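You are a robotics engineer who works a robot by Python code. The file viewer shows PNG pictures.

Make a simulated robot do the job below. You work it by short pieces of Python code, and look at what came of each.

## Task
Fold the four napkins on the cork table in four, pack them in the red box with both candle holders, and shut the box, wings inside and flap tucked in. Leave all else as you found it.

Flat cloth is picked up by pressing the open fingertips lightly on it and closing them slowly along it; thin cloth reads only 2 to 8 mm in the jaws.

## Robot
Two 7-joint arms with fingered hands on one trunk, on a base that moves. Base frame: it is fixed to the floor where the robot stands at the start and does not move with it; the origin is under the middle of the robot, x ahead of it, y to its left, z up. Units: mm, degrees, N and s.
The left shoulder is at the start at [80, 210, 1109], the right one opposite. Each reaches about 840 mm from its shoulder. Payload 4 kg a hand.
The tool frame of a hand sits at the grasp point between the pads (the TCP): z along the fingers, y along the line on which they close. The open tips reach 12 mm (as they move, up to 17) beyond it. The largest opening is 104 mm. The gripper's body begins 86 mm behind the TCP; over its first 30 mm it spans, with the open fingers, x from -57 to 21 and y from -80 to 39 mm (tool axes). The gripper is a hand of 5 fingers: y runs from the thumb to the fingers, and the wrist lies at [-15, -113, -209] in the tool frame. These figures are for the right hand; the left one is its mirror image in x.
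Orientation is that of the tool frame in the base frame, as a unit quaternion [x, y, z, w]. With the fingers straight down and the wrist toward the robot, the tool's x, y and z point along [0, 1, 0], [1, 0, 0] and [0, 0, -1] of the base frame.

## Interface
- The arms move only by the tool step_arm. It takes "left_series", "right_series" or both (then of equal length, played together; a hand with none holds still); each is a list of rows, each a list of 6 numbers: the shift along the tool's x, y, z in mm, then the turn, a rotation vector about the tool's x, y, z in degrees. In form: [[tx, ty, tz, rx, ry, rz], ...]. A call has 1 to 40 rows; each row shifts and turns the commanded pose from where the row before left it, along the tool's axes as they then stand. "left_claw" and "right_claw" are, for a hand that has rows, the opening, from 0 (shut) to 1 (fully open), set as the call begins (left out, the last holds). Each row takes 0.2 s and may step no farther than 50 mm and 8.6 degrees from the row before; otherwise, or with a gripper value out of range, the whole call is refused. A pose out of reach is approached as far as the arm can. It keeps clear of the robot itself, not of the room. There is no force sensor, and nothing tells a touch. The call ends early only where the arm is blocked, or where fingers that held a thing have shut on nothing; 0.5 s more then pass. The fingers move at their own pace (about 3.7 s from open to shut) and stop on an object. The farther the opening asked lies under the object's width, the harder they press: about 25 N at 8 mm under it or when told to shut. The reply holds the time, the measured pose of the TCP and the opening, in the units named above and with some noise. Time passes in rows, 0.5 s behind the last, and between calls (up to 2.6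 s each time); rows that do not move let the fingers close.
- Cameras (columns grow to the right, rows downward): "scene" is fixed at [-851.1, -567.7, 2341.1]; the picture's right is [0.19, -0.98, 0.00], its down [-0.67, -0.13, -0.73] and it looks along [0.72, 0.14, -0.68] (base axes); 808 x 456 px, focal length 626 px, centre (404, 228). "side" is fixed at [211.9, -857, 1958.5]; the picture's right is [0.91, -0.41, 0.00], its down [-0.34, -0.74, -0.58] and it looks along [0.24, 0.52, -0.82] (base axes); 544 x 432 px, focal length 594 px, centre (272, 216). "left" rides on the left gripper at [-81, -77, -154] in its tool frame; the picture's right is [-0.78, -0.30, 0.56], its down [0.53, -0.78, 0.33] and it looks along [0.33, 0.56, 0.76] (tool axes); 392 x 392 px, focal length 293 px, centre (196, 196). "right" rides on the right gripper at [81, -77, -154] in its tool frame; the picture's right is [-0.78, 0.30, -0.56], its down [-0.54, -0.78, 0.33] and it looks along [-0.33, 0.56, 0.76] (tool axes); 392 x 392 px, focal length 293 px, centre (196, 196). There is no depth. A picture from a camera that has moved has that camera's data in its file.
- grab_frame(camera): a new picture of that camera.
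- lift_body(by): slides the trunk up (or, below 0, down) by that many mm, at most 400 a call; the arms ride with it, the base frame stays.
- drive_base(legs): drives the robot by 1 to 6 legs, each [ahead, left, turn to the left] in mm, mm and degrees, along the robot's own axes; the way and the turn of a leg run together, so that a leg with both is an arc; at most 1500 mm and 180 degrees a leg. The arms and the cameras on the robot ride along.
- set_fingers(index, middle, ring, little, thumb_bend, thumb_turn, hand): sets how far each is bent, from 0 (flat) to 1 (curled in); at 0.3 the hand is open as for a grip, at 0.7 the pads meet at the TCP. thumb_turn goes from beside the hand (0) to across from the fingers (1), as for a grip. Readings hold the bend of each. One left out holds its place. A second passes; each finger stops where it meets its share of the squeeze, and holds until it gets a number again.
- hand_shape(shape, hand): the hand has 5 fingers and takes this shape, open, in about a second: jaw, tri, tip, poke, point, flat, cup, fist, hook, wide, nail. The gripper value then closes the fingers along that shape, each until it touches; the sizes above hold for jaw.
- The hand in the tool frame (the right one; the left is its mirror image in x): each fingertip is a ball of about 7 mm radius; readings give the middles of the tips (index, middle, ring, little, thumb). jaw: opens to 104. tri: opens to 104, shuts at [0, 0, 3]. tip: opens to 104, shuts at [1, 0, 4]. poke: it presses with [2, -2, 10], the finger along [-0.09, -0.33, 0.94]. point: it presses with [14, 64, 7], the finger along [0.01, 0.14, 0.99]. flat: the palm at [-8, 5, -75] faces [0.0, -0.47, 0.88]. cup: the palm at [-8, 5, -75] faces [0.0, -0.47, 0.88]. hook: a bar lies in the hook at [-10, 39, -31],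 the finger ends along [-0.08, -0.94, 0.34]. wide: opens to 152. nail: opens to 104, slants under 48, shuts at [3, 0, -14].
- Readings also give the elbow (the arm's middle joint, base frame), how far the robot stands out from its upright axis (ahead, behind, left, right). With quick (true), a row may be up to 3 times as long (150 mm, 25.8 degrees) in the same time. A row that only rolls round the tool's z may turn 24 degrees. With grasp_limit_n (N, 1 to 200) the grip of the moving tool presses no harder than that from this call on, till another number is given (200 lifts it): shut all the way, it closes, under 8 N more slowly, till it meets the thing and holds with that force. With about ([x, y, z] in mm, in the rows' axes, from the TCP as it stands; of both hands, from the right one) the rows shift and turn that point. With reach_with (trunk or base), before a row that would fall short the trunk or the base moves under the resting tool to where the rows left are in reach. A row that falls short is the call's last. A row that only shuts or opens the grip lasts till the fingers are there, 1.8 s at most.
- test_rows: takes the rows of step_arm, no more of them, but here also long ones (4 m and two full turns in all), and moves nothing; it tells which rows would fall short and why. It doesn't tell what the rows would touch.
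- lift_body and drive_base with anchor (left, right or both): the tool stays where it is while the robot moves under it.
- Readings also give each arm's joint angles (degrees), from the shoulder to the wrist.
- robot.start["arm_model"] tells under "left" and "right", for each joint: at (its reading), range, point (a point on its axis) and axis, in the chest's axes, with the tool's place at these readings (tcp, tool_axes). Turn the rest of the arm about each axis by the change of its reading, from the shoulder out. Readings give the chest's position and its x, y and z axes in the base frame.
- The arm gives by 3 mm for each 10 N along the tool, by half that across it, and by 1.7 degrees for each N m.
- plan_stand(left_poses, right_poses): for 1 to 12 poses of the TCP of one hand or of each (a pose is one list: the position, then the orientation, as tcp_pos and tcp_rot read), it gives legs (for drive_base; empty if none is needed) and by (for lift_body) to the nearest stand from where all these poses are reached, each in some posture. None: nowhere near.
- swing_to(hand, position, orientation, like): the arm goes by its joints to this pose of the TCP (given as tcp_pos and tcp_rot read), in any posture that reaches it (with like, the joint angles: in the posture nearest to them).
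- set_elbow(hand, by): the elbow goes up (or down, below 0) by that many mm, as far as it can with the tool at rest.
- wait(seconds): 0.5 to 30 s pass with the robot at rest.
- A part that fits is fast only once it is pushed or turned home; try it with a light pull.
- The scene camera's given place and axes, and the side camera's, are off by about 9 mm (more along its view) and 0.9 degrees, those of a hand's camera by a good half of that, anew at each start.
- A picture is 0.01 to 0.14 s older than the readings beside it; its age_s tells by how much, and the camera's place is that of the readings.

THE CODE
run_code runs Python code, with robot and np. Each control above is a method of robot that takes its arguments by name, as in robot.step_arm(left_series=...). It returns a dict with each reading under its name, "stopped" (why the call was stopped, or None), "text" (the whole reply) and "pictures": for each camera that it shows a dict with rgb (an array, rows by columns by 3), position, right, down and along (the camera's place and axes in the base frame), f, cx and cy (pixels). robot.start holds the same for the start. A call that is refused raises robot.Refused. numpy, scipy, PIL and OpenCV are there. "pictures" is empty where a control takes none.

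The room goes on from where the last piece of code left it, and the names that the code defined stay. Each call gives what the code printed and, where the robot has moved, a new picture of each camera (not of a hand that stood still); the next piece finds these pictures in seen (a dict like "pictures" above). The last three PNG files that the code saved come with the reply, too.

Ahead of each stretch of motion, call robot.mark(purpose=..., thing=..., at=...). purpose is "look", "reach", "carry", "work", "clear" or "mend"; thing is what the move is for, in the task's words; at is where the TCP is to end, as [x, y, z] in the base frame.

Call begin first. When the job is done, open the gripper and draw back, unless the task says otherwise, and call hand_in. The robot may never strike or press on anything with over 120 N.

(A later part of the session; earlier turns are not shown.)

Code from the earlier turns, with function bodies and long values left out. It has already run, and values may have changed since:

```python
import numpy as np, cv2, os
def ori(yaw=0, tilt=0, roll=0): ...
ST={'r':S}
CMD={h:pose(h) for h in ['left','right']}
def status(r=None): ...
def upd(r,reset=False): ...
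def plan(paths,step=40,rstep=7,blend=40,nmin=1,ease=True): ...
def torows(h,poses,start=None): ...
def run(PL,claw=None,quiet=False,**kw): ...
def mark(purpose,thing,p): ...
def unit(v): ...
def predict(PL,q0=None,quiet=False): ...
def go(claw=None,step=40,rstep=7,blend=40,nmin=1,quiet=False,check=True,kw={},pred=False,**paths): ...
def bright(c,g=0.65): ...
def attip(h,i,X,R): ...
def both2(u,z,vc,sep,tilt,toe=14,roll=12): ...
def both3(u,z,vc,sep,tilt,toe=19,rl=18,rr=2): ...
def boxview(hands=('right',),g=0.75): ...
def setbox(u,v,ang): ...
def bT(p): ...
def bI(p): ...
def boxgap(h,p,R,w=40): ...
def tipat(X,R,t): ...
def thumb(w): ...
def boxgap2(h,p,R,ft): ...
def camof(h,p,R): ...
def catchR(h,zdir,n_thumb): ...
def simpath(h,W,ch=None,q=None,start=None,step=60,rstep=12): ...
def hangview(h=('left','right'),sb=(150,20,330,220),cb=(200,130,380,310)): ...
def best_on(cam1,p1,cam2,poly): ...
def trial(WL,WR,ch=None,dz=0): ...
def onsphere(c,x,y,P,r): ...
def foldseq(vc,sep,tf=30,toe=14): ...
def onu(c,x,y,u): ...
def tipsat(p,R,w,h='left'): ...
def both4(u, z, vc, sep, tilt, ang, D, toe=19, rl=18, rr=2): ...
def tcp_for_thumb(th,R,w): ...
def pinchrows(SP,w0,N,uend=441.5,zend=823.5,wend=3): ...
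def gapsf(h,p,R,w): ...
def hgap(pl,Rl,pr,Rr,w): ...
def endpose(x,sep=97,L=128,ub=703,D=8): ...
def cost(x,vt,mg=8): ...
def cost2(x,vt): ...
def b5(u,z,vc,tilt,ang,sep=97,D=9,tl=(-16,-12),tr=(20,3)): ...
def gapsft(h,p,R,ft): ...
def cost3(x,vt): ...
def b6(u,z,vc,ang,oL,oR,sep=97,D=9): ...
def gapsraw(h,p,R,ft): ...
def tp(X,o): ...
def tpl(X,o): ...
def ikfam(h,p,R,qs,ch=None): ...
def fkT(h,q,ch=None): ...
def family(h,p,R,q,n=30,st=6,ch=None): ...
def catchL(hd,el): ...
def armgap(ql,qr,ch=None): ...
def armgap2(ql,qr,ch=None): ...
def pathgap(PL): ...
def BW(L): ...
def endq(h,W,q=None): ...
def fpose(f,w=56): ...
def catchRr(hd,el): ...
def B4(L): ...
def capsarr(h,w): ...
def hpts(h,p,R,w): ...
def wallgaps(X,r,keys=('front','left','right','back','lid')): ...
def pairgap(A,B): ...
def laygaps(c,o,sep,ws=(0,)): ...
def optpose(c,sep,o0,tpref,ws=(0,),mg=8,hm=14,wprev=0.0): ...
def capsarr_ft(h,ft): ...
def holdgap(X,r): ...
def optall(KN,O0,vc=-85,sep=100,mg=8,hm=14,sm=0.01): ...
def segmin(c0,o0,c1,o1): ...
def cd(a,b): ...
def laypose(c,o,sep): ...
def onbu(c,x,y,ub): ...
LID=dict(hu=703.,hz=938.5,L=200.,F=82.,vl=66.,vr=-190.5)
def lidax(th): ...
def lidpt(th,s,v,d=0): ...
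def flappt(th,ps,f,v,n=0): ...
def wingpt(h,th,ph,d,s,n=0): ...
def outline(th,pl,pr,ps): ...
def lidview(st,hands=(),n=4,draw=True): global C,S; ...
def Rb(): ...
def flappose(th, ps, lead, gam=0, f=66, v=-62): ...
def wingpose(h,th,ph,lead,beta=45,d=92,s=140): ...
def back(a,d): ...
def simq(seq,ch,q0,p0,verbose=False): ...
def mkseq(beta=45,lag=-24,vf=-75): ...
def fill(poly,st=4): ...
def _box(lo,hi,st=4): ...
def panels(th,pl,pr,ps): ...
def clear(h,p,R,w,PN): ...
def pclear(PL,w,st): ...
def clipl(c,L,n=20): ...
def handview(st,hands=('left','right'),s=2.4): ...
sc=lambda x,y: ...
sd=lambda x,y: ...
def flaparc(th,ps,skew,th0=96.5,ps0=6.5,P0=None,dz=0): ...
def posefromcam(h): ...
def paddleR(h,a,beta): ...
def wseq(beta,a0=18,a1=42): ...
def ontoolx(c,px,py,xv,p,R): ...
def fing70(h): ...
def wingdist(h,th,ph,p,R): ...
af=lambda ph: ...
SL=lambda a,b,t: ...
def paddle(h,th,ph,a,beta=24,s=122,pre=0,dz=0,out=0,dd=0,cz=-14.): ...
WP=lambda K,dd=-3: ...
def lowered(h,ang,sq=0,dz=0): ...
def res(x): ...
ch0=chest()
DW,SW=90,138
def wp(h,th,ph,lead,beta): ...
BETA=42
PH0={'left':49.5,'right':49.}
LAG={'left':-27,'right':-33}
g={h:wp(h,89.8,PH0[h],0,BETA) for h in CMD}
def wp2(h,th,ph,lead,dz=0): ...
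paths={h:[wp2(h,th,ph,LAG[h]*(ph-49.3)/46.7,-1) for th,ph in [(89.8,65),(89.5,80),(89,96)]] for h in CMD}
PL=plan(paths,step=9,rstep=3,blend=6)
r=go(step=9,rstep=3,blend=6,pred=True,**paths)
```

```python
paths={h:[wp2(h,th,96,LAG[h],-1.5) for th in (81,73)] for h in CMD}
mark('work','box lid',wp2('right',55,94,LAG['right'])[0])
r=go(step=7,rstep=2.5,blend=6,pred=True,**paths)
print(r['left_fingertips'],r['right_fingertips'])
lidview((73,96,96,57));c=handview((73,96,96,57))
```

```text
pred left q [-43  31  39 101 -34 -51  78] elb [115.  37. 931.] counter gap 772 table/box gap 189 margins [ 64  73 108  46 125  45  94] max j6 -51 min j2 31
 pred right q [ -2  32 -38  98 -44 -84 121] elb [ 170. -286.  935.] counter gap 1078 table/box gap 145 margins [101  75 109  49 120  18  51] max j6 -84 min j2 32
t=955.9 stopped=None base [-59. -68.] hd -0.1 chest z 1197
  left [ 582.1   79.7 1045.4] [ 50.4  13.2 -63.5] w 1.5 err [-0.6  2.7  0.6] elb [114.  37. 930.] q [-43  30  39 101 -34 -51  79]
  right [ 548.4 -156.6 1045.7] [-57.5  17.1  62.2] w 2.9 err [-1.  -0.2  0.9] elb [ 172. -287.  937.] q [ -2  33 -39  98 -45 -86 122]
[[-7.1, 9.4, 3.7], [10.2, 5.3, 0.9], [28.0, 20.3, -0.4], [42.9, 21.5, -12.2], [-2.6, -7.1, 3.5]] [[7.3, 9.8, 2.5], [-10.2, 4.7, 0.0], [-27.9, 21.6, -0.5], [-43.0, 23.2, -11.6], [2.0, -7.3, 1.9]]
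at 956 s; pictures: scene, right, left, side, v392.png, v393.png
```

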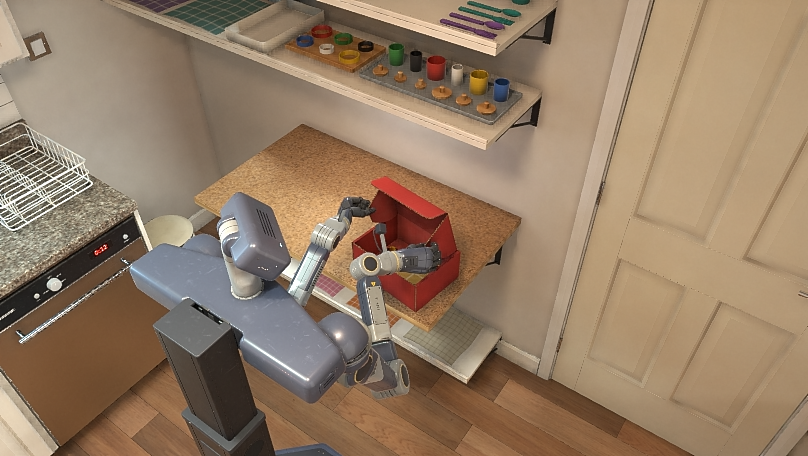

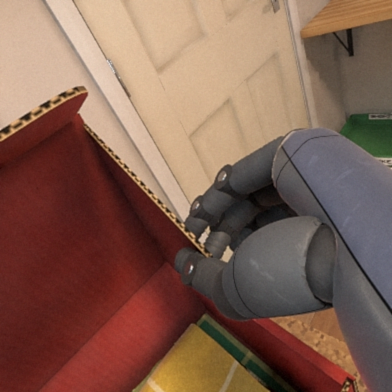

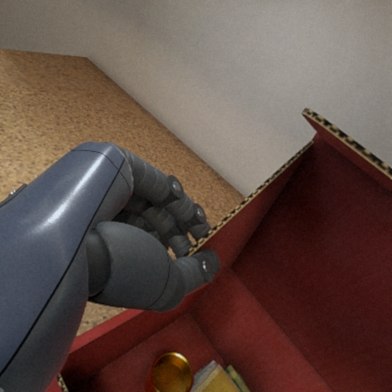

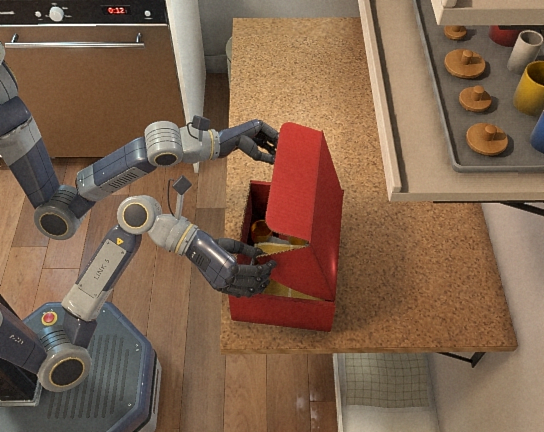

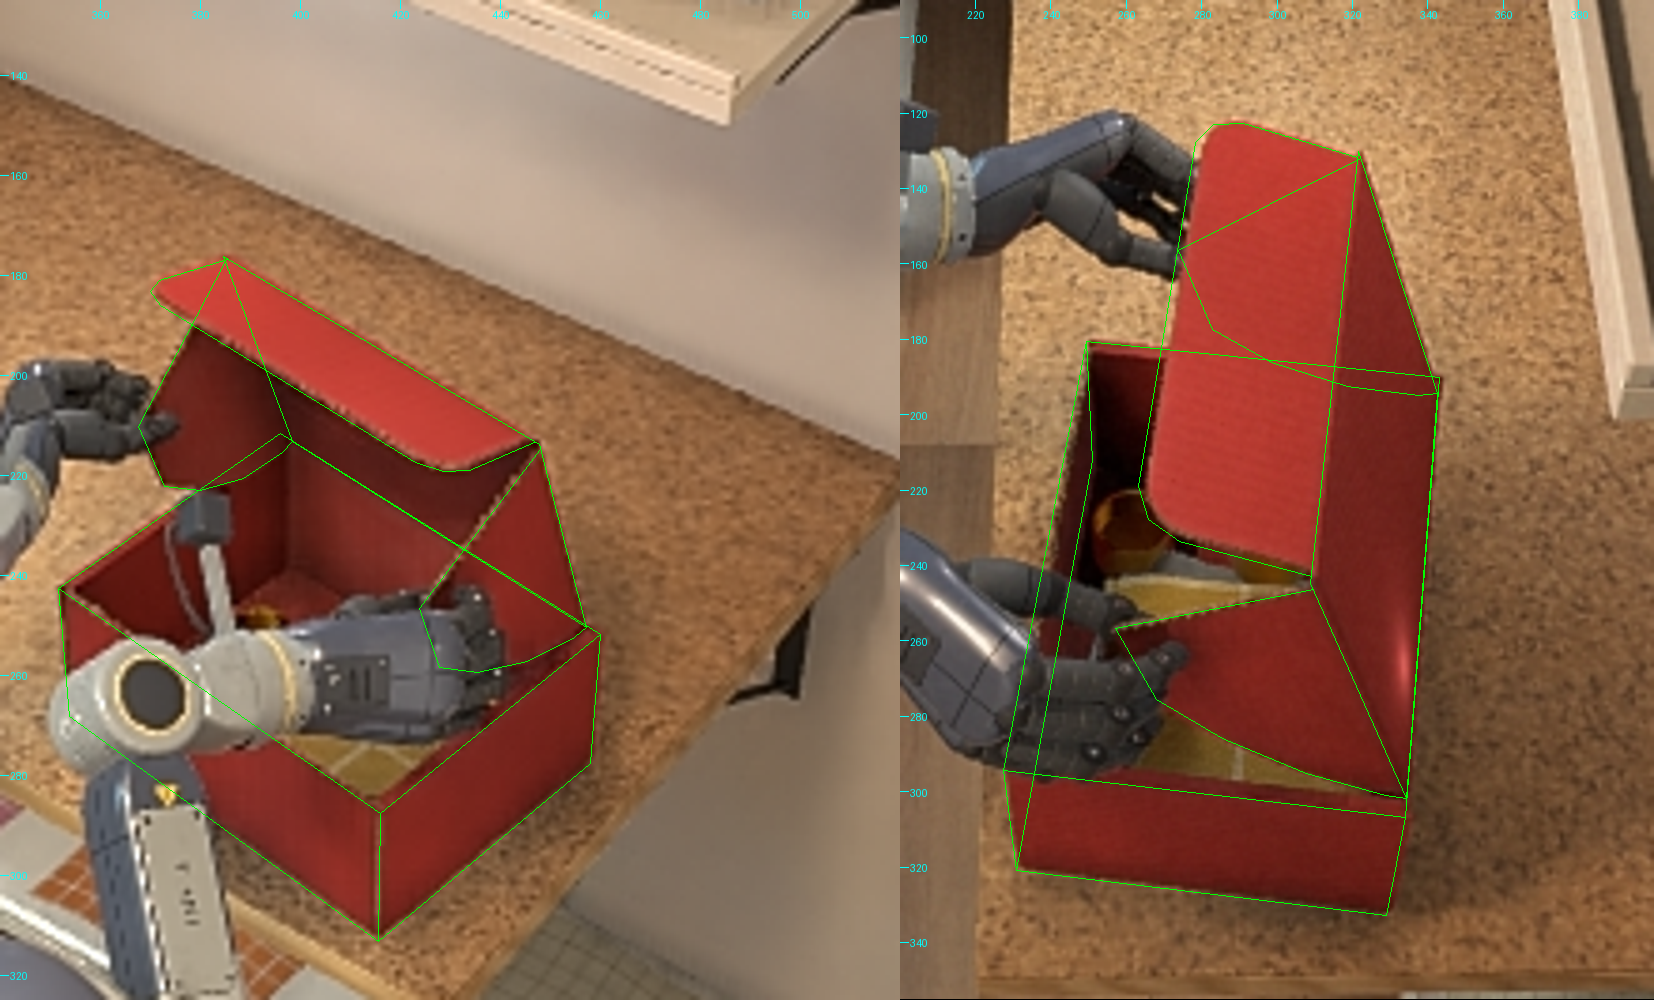

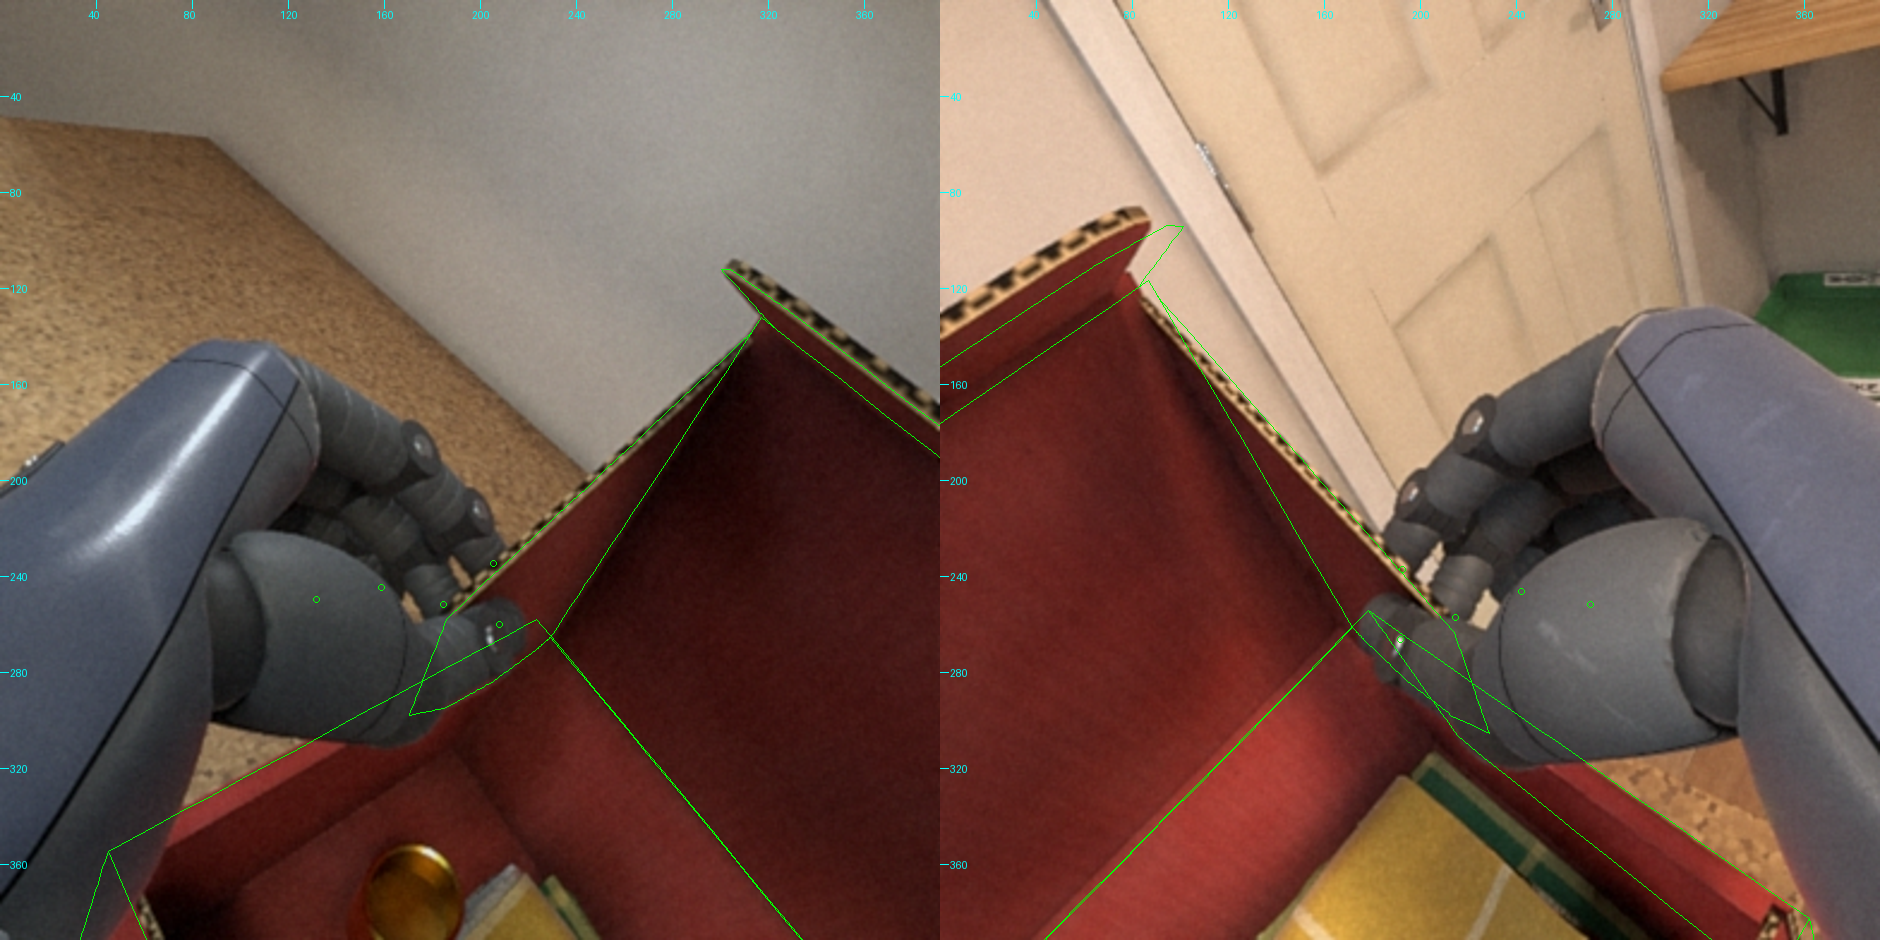

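```python
def tuck(th,ps,a,f,v=-66,gap=0,yaw=0):
    Fg=lidpt(th,LID['L']-a,v,-8.5-gap);Tb=flappt(th,ps,f,v,8.5)
    y=Fg-Tb;D=np.linalg.norm(y);tilt=np.degrees(np.arctan2(y[2],y[0]))-np.degrees(np.arctan2(1,D))*-1
    R=Rb()*ori(0,tilt,0);w=D-15
    return (bT(Tb)-R.apply([0,-8-w/2,3]),R),w,tilt
for th,ps in [(55,80),(55,95),(45,100),(35,106),(25,112),(15,108)]:
    x,w,t=tuck(th,ps,45,50);print(th,ps,x[0].round(0),round(w),round(t),{k:round(v) for k,v in clear('right',*x,round(w),panels(th,90,90,ps)).items()})
q0={h:np.array(ST['r'][h+'_joint angles']) for h in CMD};p0=dict(CMD)
for lagL in (-12,-6):
    eL=wp2('left',55,91,lagL);eR=wp2('right',55,91,-33);x,w,t=tuck(55,95,45,50)
    seq=[('lower',{'left':[wp2('left',64,95,-20),eL],'right':[wp2('right',64,95,-33),eR]}),
         ('top',{'right':[back(eR,50),((500,-215,1100),ori(-35,15,35)),(x[0]+[-15,0,70],x[1]),x]}),
         ('tuck',{'right':[tuck(th,ps,45,50)[0] for th,ps in [(45,100),(35,106),(25,112),(15,108)]]})]
    out,q,P=simq(seq,ch0,q0,p0);print('lag',lagL)
    for n,h,qq,e,mg,j6 in out: print('    %-6s %-5s'%(n,h),qq.round(0).astype(int),'elb',e.round(0).astype(int),'min marg %d (j%d)'%(mg.min(),mg.argmin()+1),'j6max %d'%j6)
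    o2,q2,P2=simq(seq[:1],ch0,q0,p0);print('  gap',armgap2(q2['left'],q2['right']),{k:round(v) for k,v in clear('left',*eL,4,panels(55,91,91,95)).items()},{k:round(v) for k,v in clear('right',*eR,4,panels(55,91,91,57)).items()})
    o2,q2,P2=simq(seq[:2],ch0,q0,p0);print('  gap top',armgap2(q2['left'],q2['right']))
```

```text
55 80 [ 572.  -44. 1083.] 69 -12 {'lid': -2, 'flap': -2, 'wL': 117, 'wR': 75, 'box': 144, 'shelf': 155, 'table': 241}
55 95 [ 574.  -44. 1077.] 62 -4 {'lid': -2, 'flap': -2, 'wL': 115, 'wR': 75, 'box': 135, 'shelf': 178, 'table': 241}
45 100 [ 553.  -42. 1053.] 59 9 {'lid': -2, 'flap': -3, 'wL': 115, 'wR': 74, 'box': 99, 'shelf': 223, 'table': 215}
35 106 [ 538.  -39. 1025.] 56 22 {'lid': -1, 'flap': -3, 'wL': 114, 'wR': 74, 'box': 62, 'shelf': 263, 'table': 180}
25 112 [528. -38. 996.] 52 35 {'lid': -2, 'flap': -3, 'wL': 114, 'wR': 74, 'box': 27, 'shelf': 304, 'table': 145}
15 108 [519. -37. 966.] 55 43 {'lid': -1, 'flap': -2, 'wL': 114, 'wR': 74, 'box': -6, 'shelf': 341, 'table': 111}
lag -12
    lower  left  [-59  15  48  96 -73 -34 138] elb [ 98 150 904] min marg 33 (j7) j6max -33
    lower  right [ 11  12 -48  96 -75 -59 144] elb [ 122 -231  902] min marg 27 (j7) j6max -58
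    top    right [-11  79 -36  54  16 -99  44] elb [ 366 -161 1124] min marg 5 (j6) j6max -55
    tuck   right [  2  42 -71  88 -38 -83  78] elb [ 275 -232  972] min marg 15 (j6) j6max -82
  gap (59, (np.int64(5), np.int64(5))) {'lid': 72, 'flap': 38, 'wL': -3, 'wR': 210, 'box': 15, 'shelf': 339, 'table': 131} {'lid': 71, 'flap': 71, 'wL': 227, 'wR': -6, 'box': 24, 'shelf': 353, 'table': 139}
  gap top (138, (np.int64(9), np.int64(8)))
lag -6
    lower  left  [-60  18  48  94 -77 -40 143] elb [104 136 908] min marg 28 (j7) j6max -38
    lower  right [ 10  12 -48  96 -75 -59 144] elb [ 122 -231  901] min marg 27 (j7) j6max -58
    top    right [-11  79 -36  54  16 -99  44] elb [ 366 -161 1124] min marg 5 (j6) j6max -55
    tuck   right [  2  42 -71  88 -38 -83  78] elb [ 274 -232  972] min marg 15 (j6) j6max -82
  gap (42, (np.int64(5), np.int64(5))) {'lid': 73, 'flap': 36, 'wL': -3, 'wR': 199, 'box': 14, 'shelf': 339, 'table': 129} {'lid': 71, 'flap': 71, 'wL': 227, 'wR': -6, 'box': 24, 'shelf': 353, 'table': 139}
  gap top (128, (np.int64(9), np.int64(8)))
at 956 s; pictures: none, as the robot has not moved
```

```python
paths={'left':[wp2('left',64,93,-19,-1.5),wp2('left',55,90.5,-6,-1.5)],'right':[wp2('right',64,93,-32,-1.5),wp2('right',55,90.5,-31,-1.5)]}
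PL=plan(paths,step=7,rstep=2.8,blend=6);pathgap(PL)
r=go(step=7,rstep=2.8,blend=6,pred=True,**paths)
print(r['left_fingertips'],r['right_fingertips'])
lidview((55,90,90,57));c=handview((55,90,90,57))
```

```text
[59, 59, 59, 58, 58, 54, 50, 47, 43, 40, 39] worst pair (5, 5)
 pred left q [-60  17  47  94 -77 -39 143] elb [ 47.  68. 907.] counter gap 740 table/box gap 269 margins [ 47  83 100  46  87  66  29] max j6 -37 min j2 17
 pred right q [  9  12 -48  95 -75 -61 146] elb [  69. -301.  902.] counter gap 1098 table/box gap 213 margins [98 78 99 48 89 32 26] max j6 -61 min j2 12
t=958.5 stopped=None base [-59. -68.] hd -0.1 chest z 1197
  left [556.6  89.9 999.9] [ 52.4  25.3 -82.2] w 0.2 err [-0.4  1.3 -0.1] elb [ 46.  70. 906.] q [-59  16  47  94 -77 -40 144]
  right [ 520.9 -160.8 1000. ] [-16.7  57.5  70.1] w 2.5 err [-0.   0.2  0.4] elb [  72. -302.  901.] q [  8  12 -47  95 -75 -62 145]
[[-6.6, 7.0, 1.8], [10.2, 5.3, 0.9], [28.0, 20.3, -0.4], [42.9, 21.5, -12.2], [-1.3, -6.7, 1.6]] [[7.3, 9.8, 2.5], [-10.2, 4.7, 0.0], [-27.9, 21.6, -0.5], [-43.0, 23.2, -11.6], [2.0, -7.3, 1.9]]
at 958 s; pictures: scene, right, left, side, v394.png, v395.png
```

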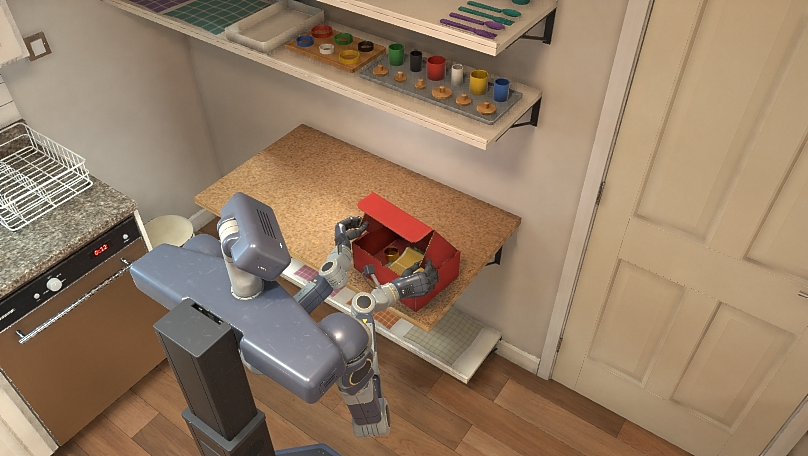

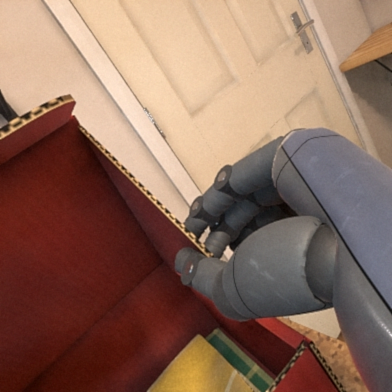

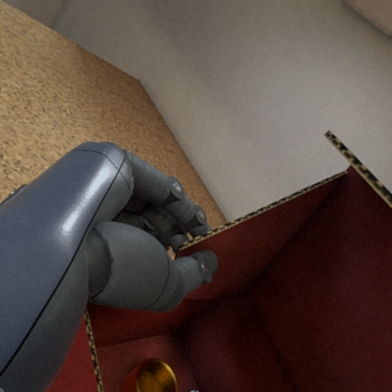

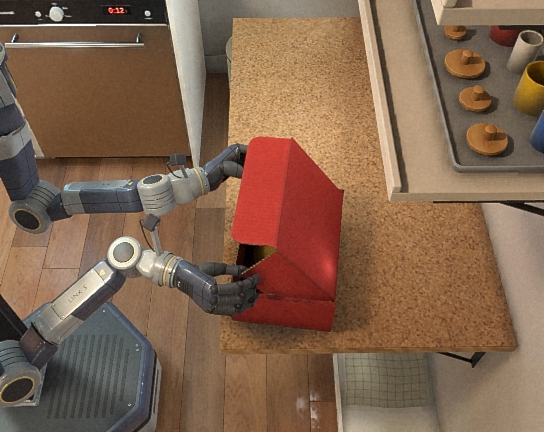

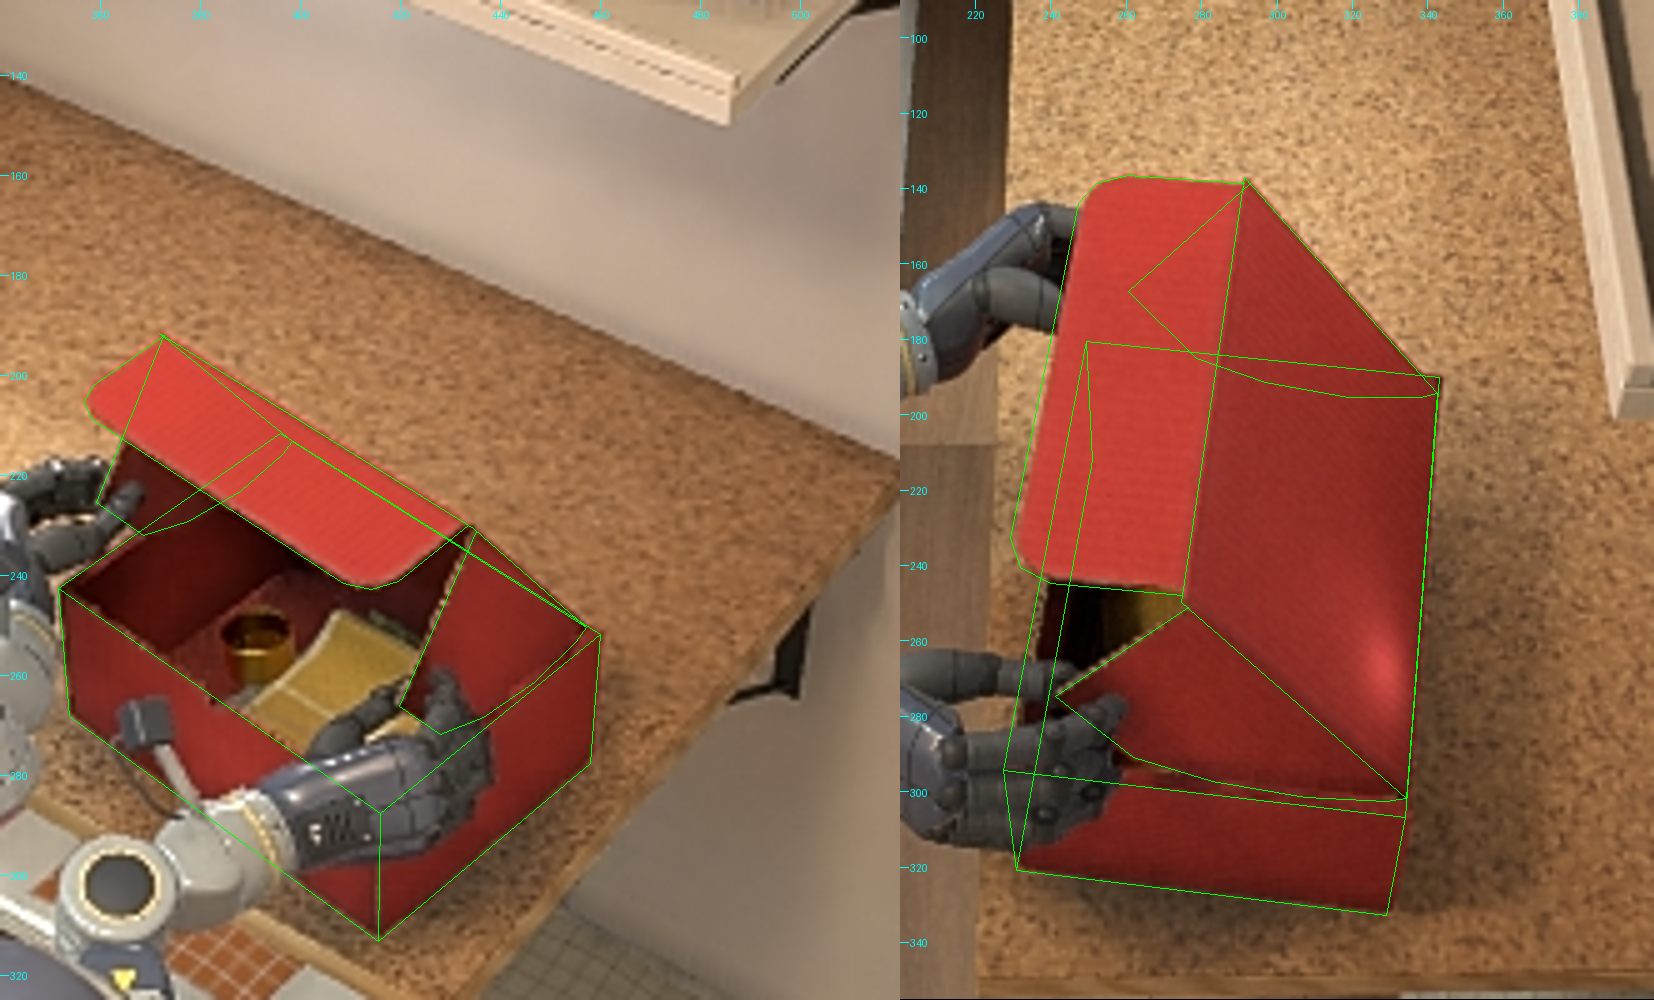

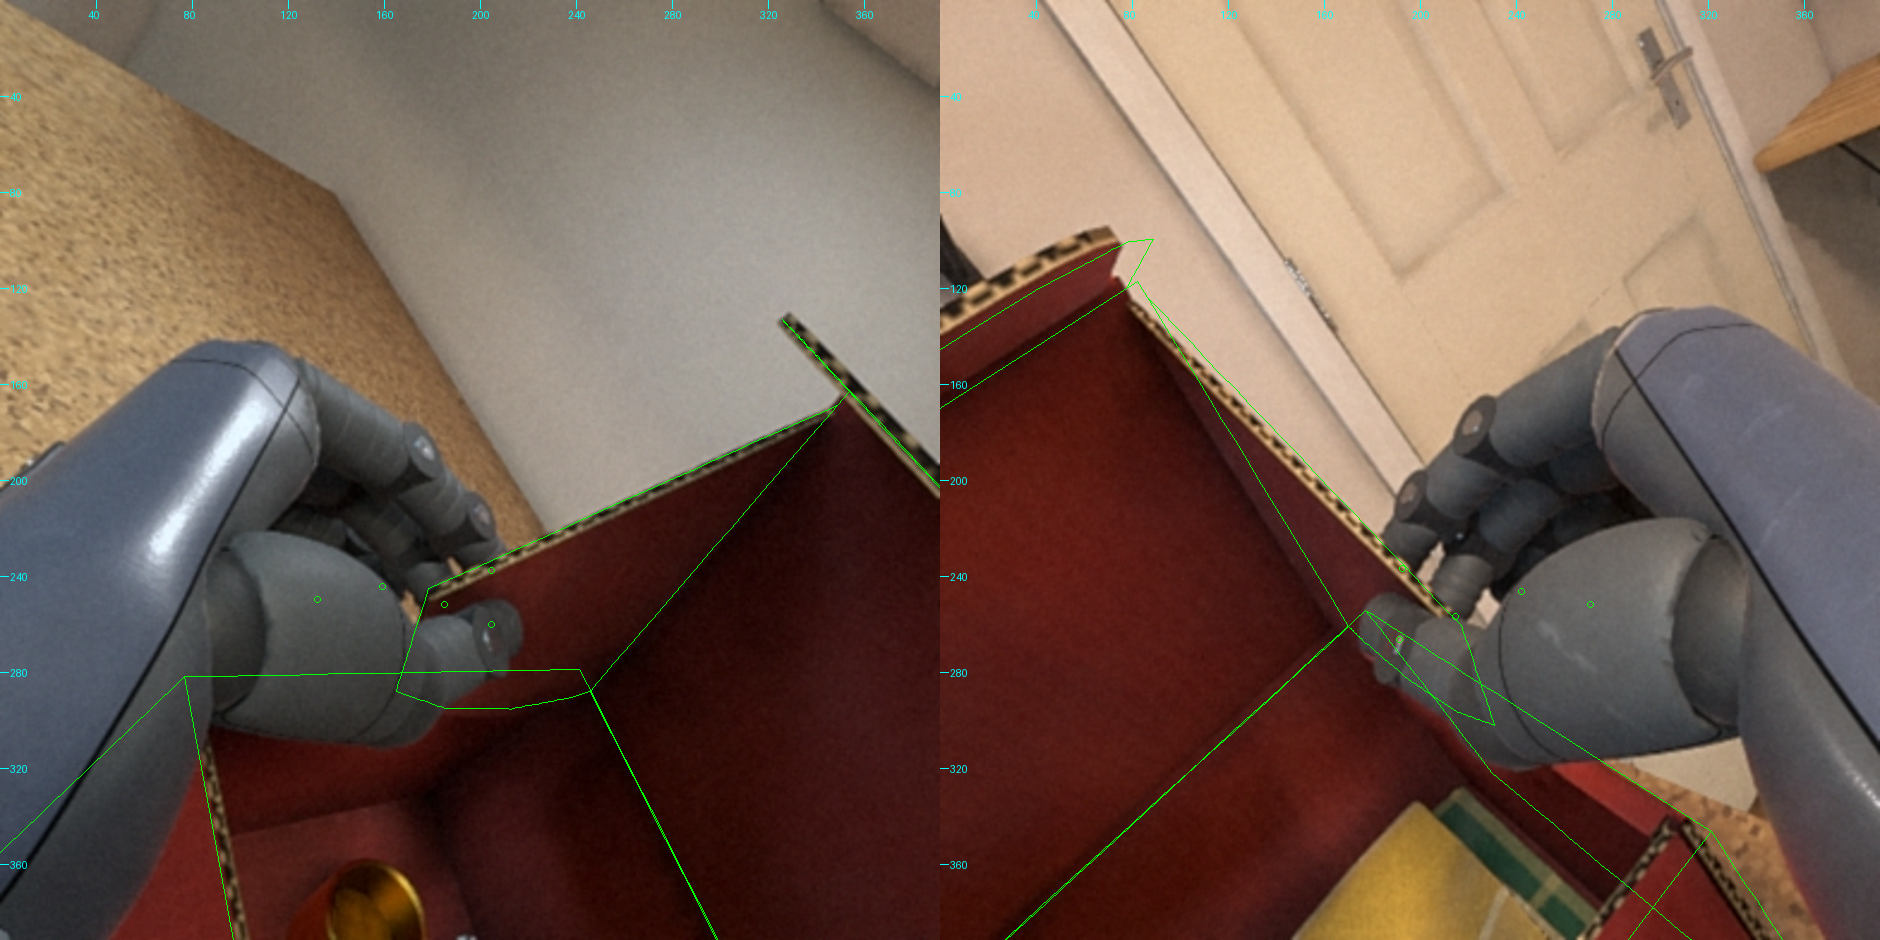

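```python
def thumbon(th,ps,f,R,w,v=-66,n=8.5): return (bT(flappt(th,ps,f,v,n))-R.apply([0,-8-w/2,3]),R)
XT,WT,TT=tuck(55,95,45,50)
eR=CMD['right'];pre=thumbon(55,57,50,XT[1],WT,n=22)
paths={'right':[back(eR,52),((462,-175,1075),SL(eR[1],ori(-8,48,0),.6)),((490,-100,1160),ori(-8,28,0)),(pre[0]+[-12,-4,22],SL(XT[1],ori(-8,28,0),.25)),pre]}
PL=plan(paths,blend=30,step=[22,40,40,35,14],rstep=7.5)
PL['right']=[CMD['right']]*3+PL['right'];N=len(PL['right'])
pclear({'right':PL['right'][6:]},dict(right=62),(55,90,90,57));pclear({'right':PL['right'][3:8]},dict(right=24),(55,90,90,57))
predict(PL);pathgap({'right':PL['right'],'left':[CMD['left']]*N})
print(robot.test_rows(right_series=torows('right',PL['right']))['text'][:200])
```

```text
right {'lid': (19, 16), 'flap': (11, 16), 'wL': (120, 16), 'wR': (33, 0), 'box': (61, 0), 'shelf': (152, 14), 'table': (176, 0)} 17
right {'lid': (74, 0), 'flap': (56, 4), 'wL': (231, 0), 'wR': (3, 1), 'box': (34, 0), 'shelf': (352, 4), 'table': (141, 0)} 5
 pred right q [ -19   82  -20   51    2 -104   36] elb [ 302. -191. 1135.] counter gap 1025 table/box gap 128 margins [ 88  42 100  26  85   6  26] max j6 -55 min j2 1
[39, 39, 39, 44, 55, 65, 75, 85, 91, 92, 93, 96, 102, 100, 104, 111, 117, 129, 140, 134, 134, 134, 135] worst pair (5, 5)
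every row is in reach
right fingertips at the last pose, as now bent (base frame): [[514.0, -266.0, 1120.0], [501.0, -278.0, 1122.0], [505.0, -302.0, 1121.0], [500.0, -316.0, 1133.0], [497.0, -262.0,
at 958 s; pictures: scene, side
```

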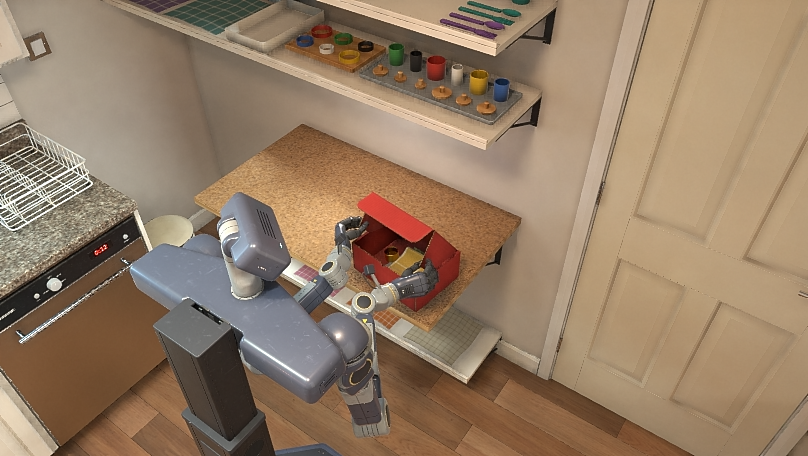

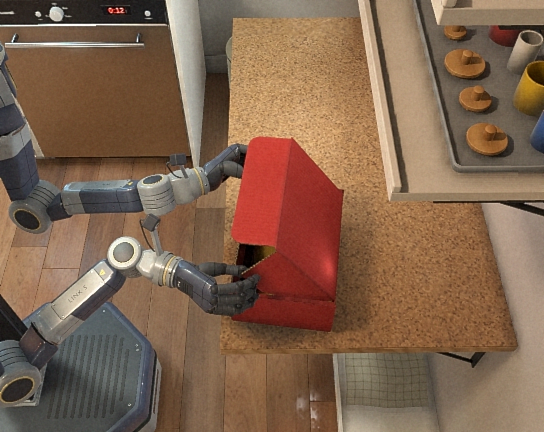

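```python
b=back(eR,52);b=(b[0]+[0,10,0],b[1])
paths={'right':[b,((468,-172,1075),SL(eR[1],ori(-8,52,0),.6)),((495,-100,1158),ori(-8,32,0)),(pre[0]+[-12,-4,20],SL(XT[1],ori(-8,28,0),.3)),pre]}
PL=plan(paths,blend=30,step=[22,40,40,35,14],rstep=7.5)
PL['right']=[CMD['right']]*3+PL['right'];N=len(PL['right'])
pclear({'right':PL['right'][6:]},dict(right=62),(55,90,90,57));pclear({'right':PL['right'][3:8]},dict(right=24),(55,90,90,57))
predict(PL);pathgap({'right':PL['right'],'left':[CMD['left']]*N})
mark('reach','box flap',pre[0])
r=run(PL,{'right':WT/104})
lidview((55,90,90,57));c=handview((55,90,90,57))
```

```text
right {'lid': (19, 16), 'flap': (11, 16), 'wL': (120, 16), 'wR': (35, 0), 'box': (61, 0), 'shelf': (154, 14), 'table': (177, 0)} 17
right {'lid': (74, 0), 'flap': (51, 4), 'wL': (229, 0), 'wR': (3, 0), 'box': (33, 0), 'shelf': (350, 4), 'table': (141, 0)} 5
 pred right q [ -19   82  -20   51    1 -104   36] elb [ 302. -189. 1135.] counter gap 1023 table/box gap 129 margins [88 42 99 27 85  8 26] max j6 -56 min j2 3
[39, 39, 39, 43, 50, 57, 66, 76, 82, 84, 84, 89, 93, 91, 95, 102, 109, 121, 134, 132, 131, 132, 133] worst pair (5, 5)
t=965.5 stopped=None base [-59. -68.] hd -0.1 chest z 1197
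  left [ 556.9   90.5 1000.2] [ 53.3  24.4 -82.3] w 0.2 err [-0.1  1.9  0.2] elb [ 46.  70. 906.] q [-59  16  47  94 -77 -40 144]
  right [ 567.6  -42.7 1121.9] [-8.2 -3.9  0.2] w 61.9 err [ 0.5  0.8 -0.9] elb [ 300. -188. 1132.] q [ -20   81  -19   52    0 -105   36]
at 966 s; pictures: scene, right, side, v396.png, v397.png
```

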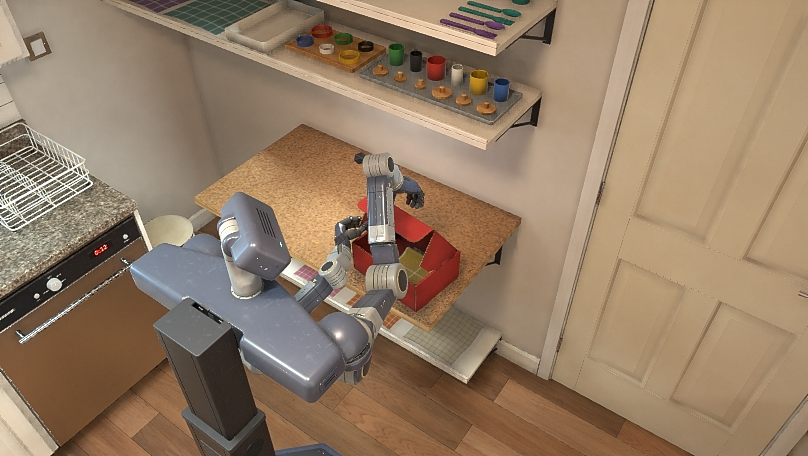

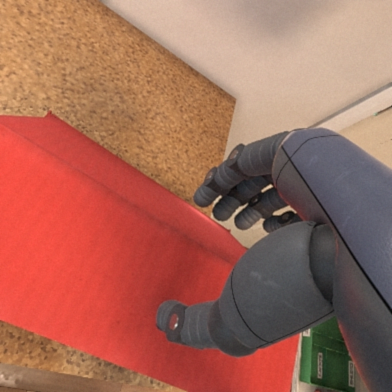

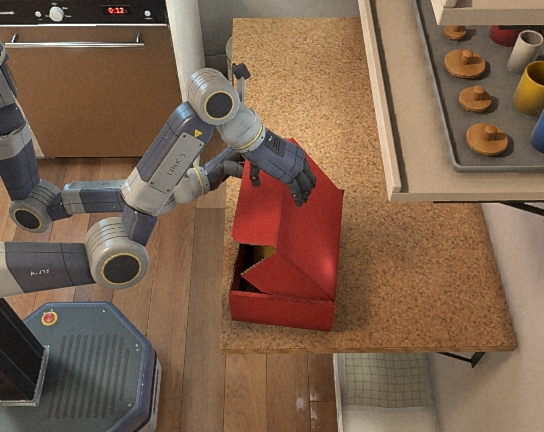

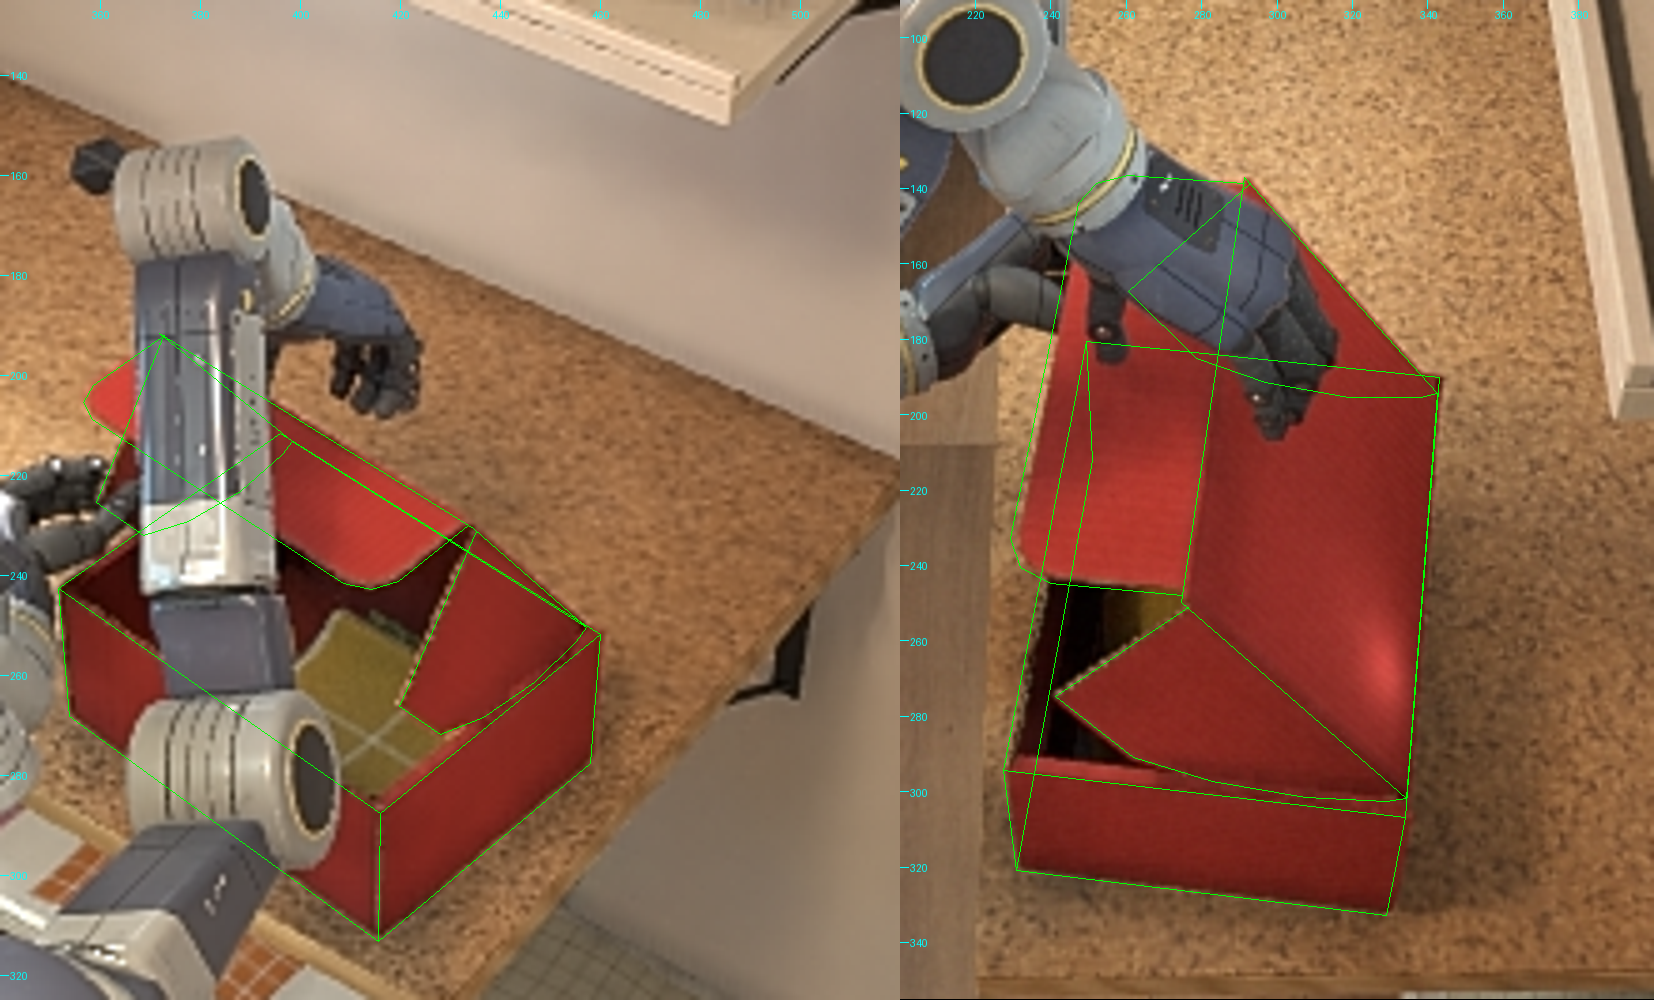

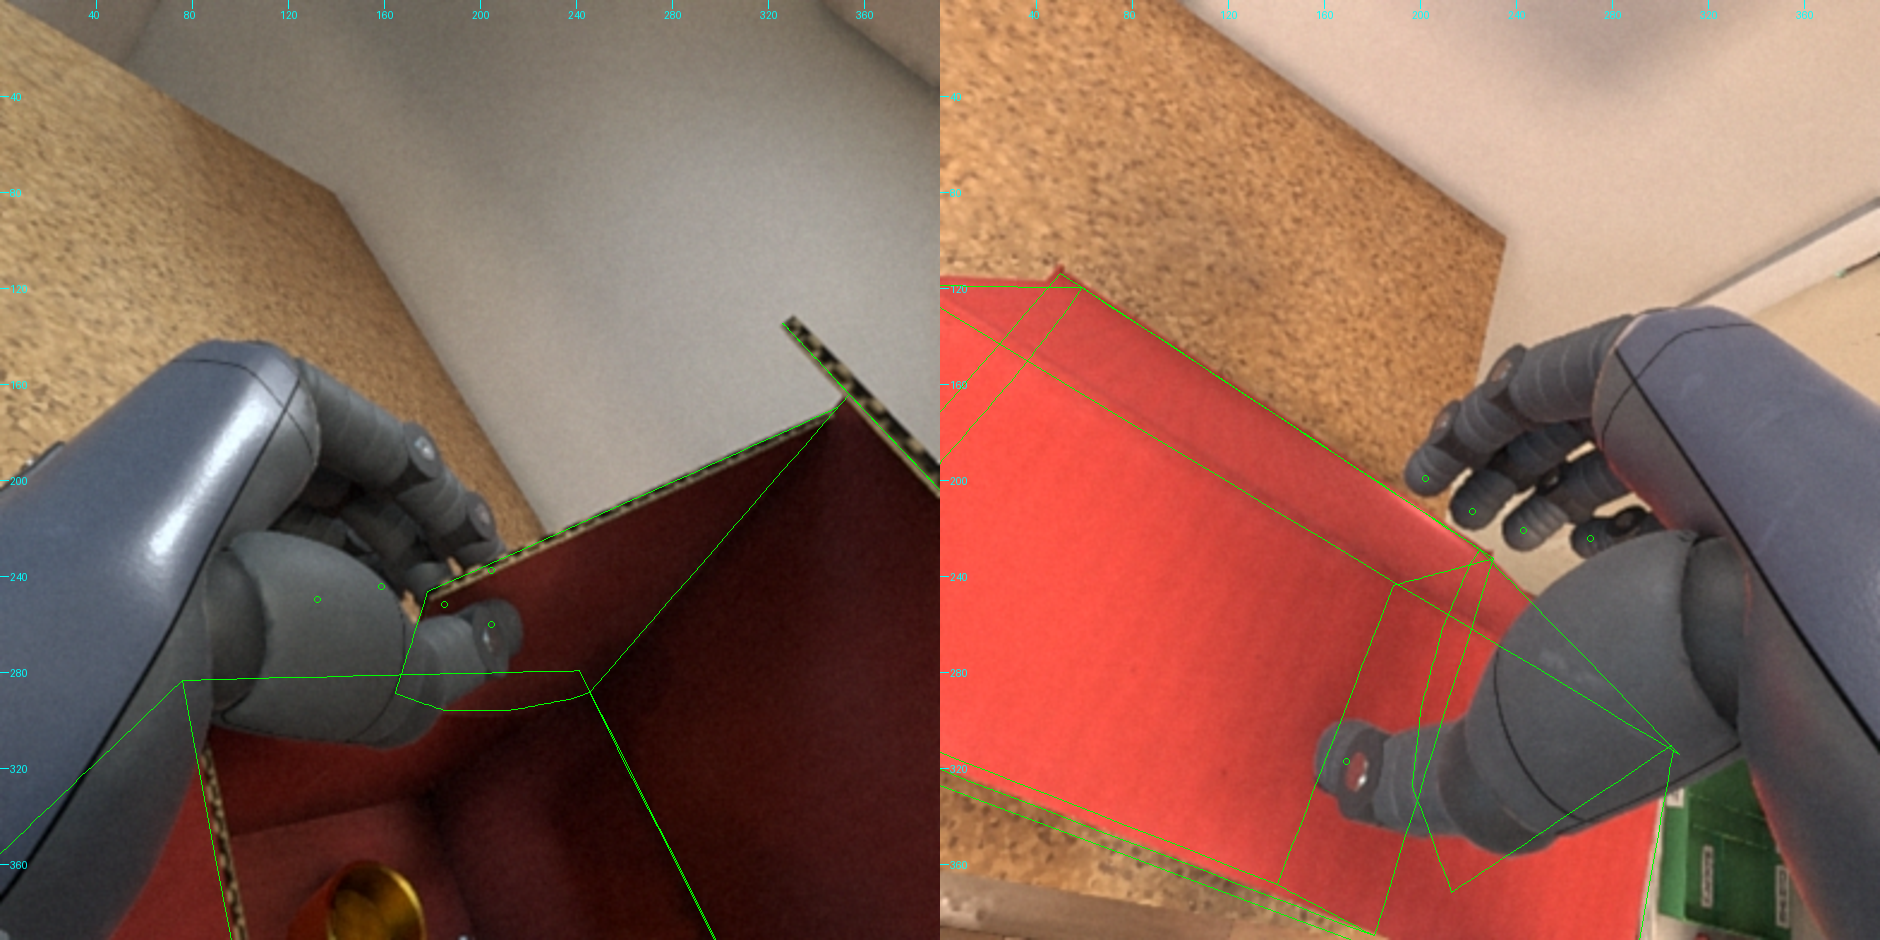

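```python
paths={'right':[thumbon(55,ps,50,XT[1],WT) for ps in (57,70,83)]+[XT]}
mark('work','box flap',XT[0])
r=go(step=8,blend=6,pred=True,**paths)
print(r['right_fingertips'])
lidview((55,90,90,95));c=handview((55,90,90,95))
```

```text
pred right q [ -18   75  -19   54    0 -101   36] elb [ 295. -193. 1103.] counter gap 1020 table/box gap 153 margins [ 88  43 128  50 164  11 136] max j6 -101 min j2 75
t=967.6 stopped=None base [-59. -68.] hd -0.1 chest z 1197
  left [556.6  90.7 999.6] [ 53.3  24.4 -82.3] w 0.2 err [-0.4  2.1 -0.4] elb [ 45.  71. 906.] q [-59  16  47  94 -77 -40 144]
  right [ 573.9  -43.4 1077.5] [-8.2 -4.2  0.2] w 63.0 err [-0.1  1.1  0.5] elb [ 294. -193. 1104.] q [ -19   76  -19   54    0 -101   36]
[[6.1, 37.4, 4.0], [-11.5, 37.3, 4.0], [-27.4, 39.1, 0.0], [-41.7, 41.2, -12.5], [0.7, -40.3, 3.4]]
at 968 s; pictures: scene, right, side, v398.png, v399.png
```

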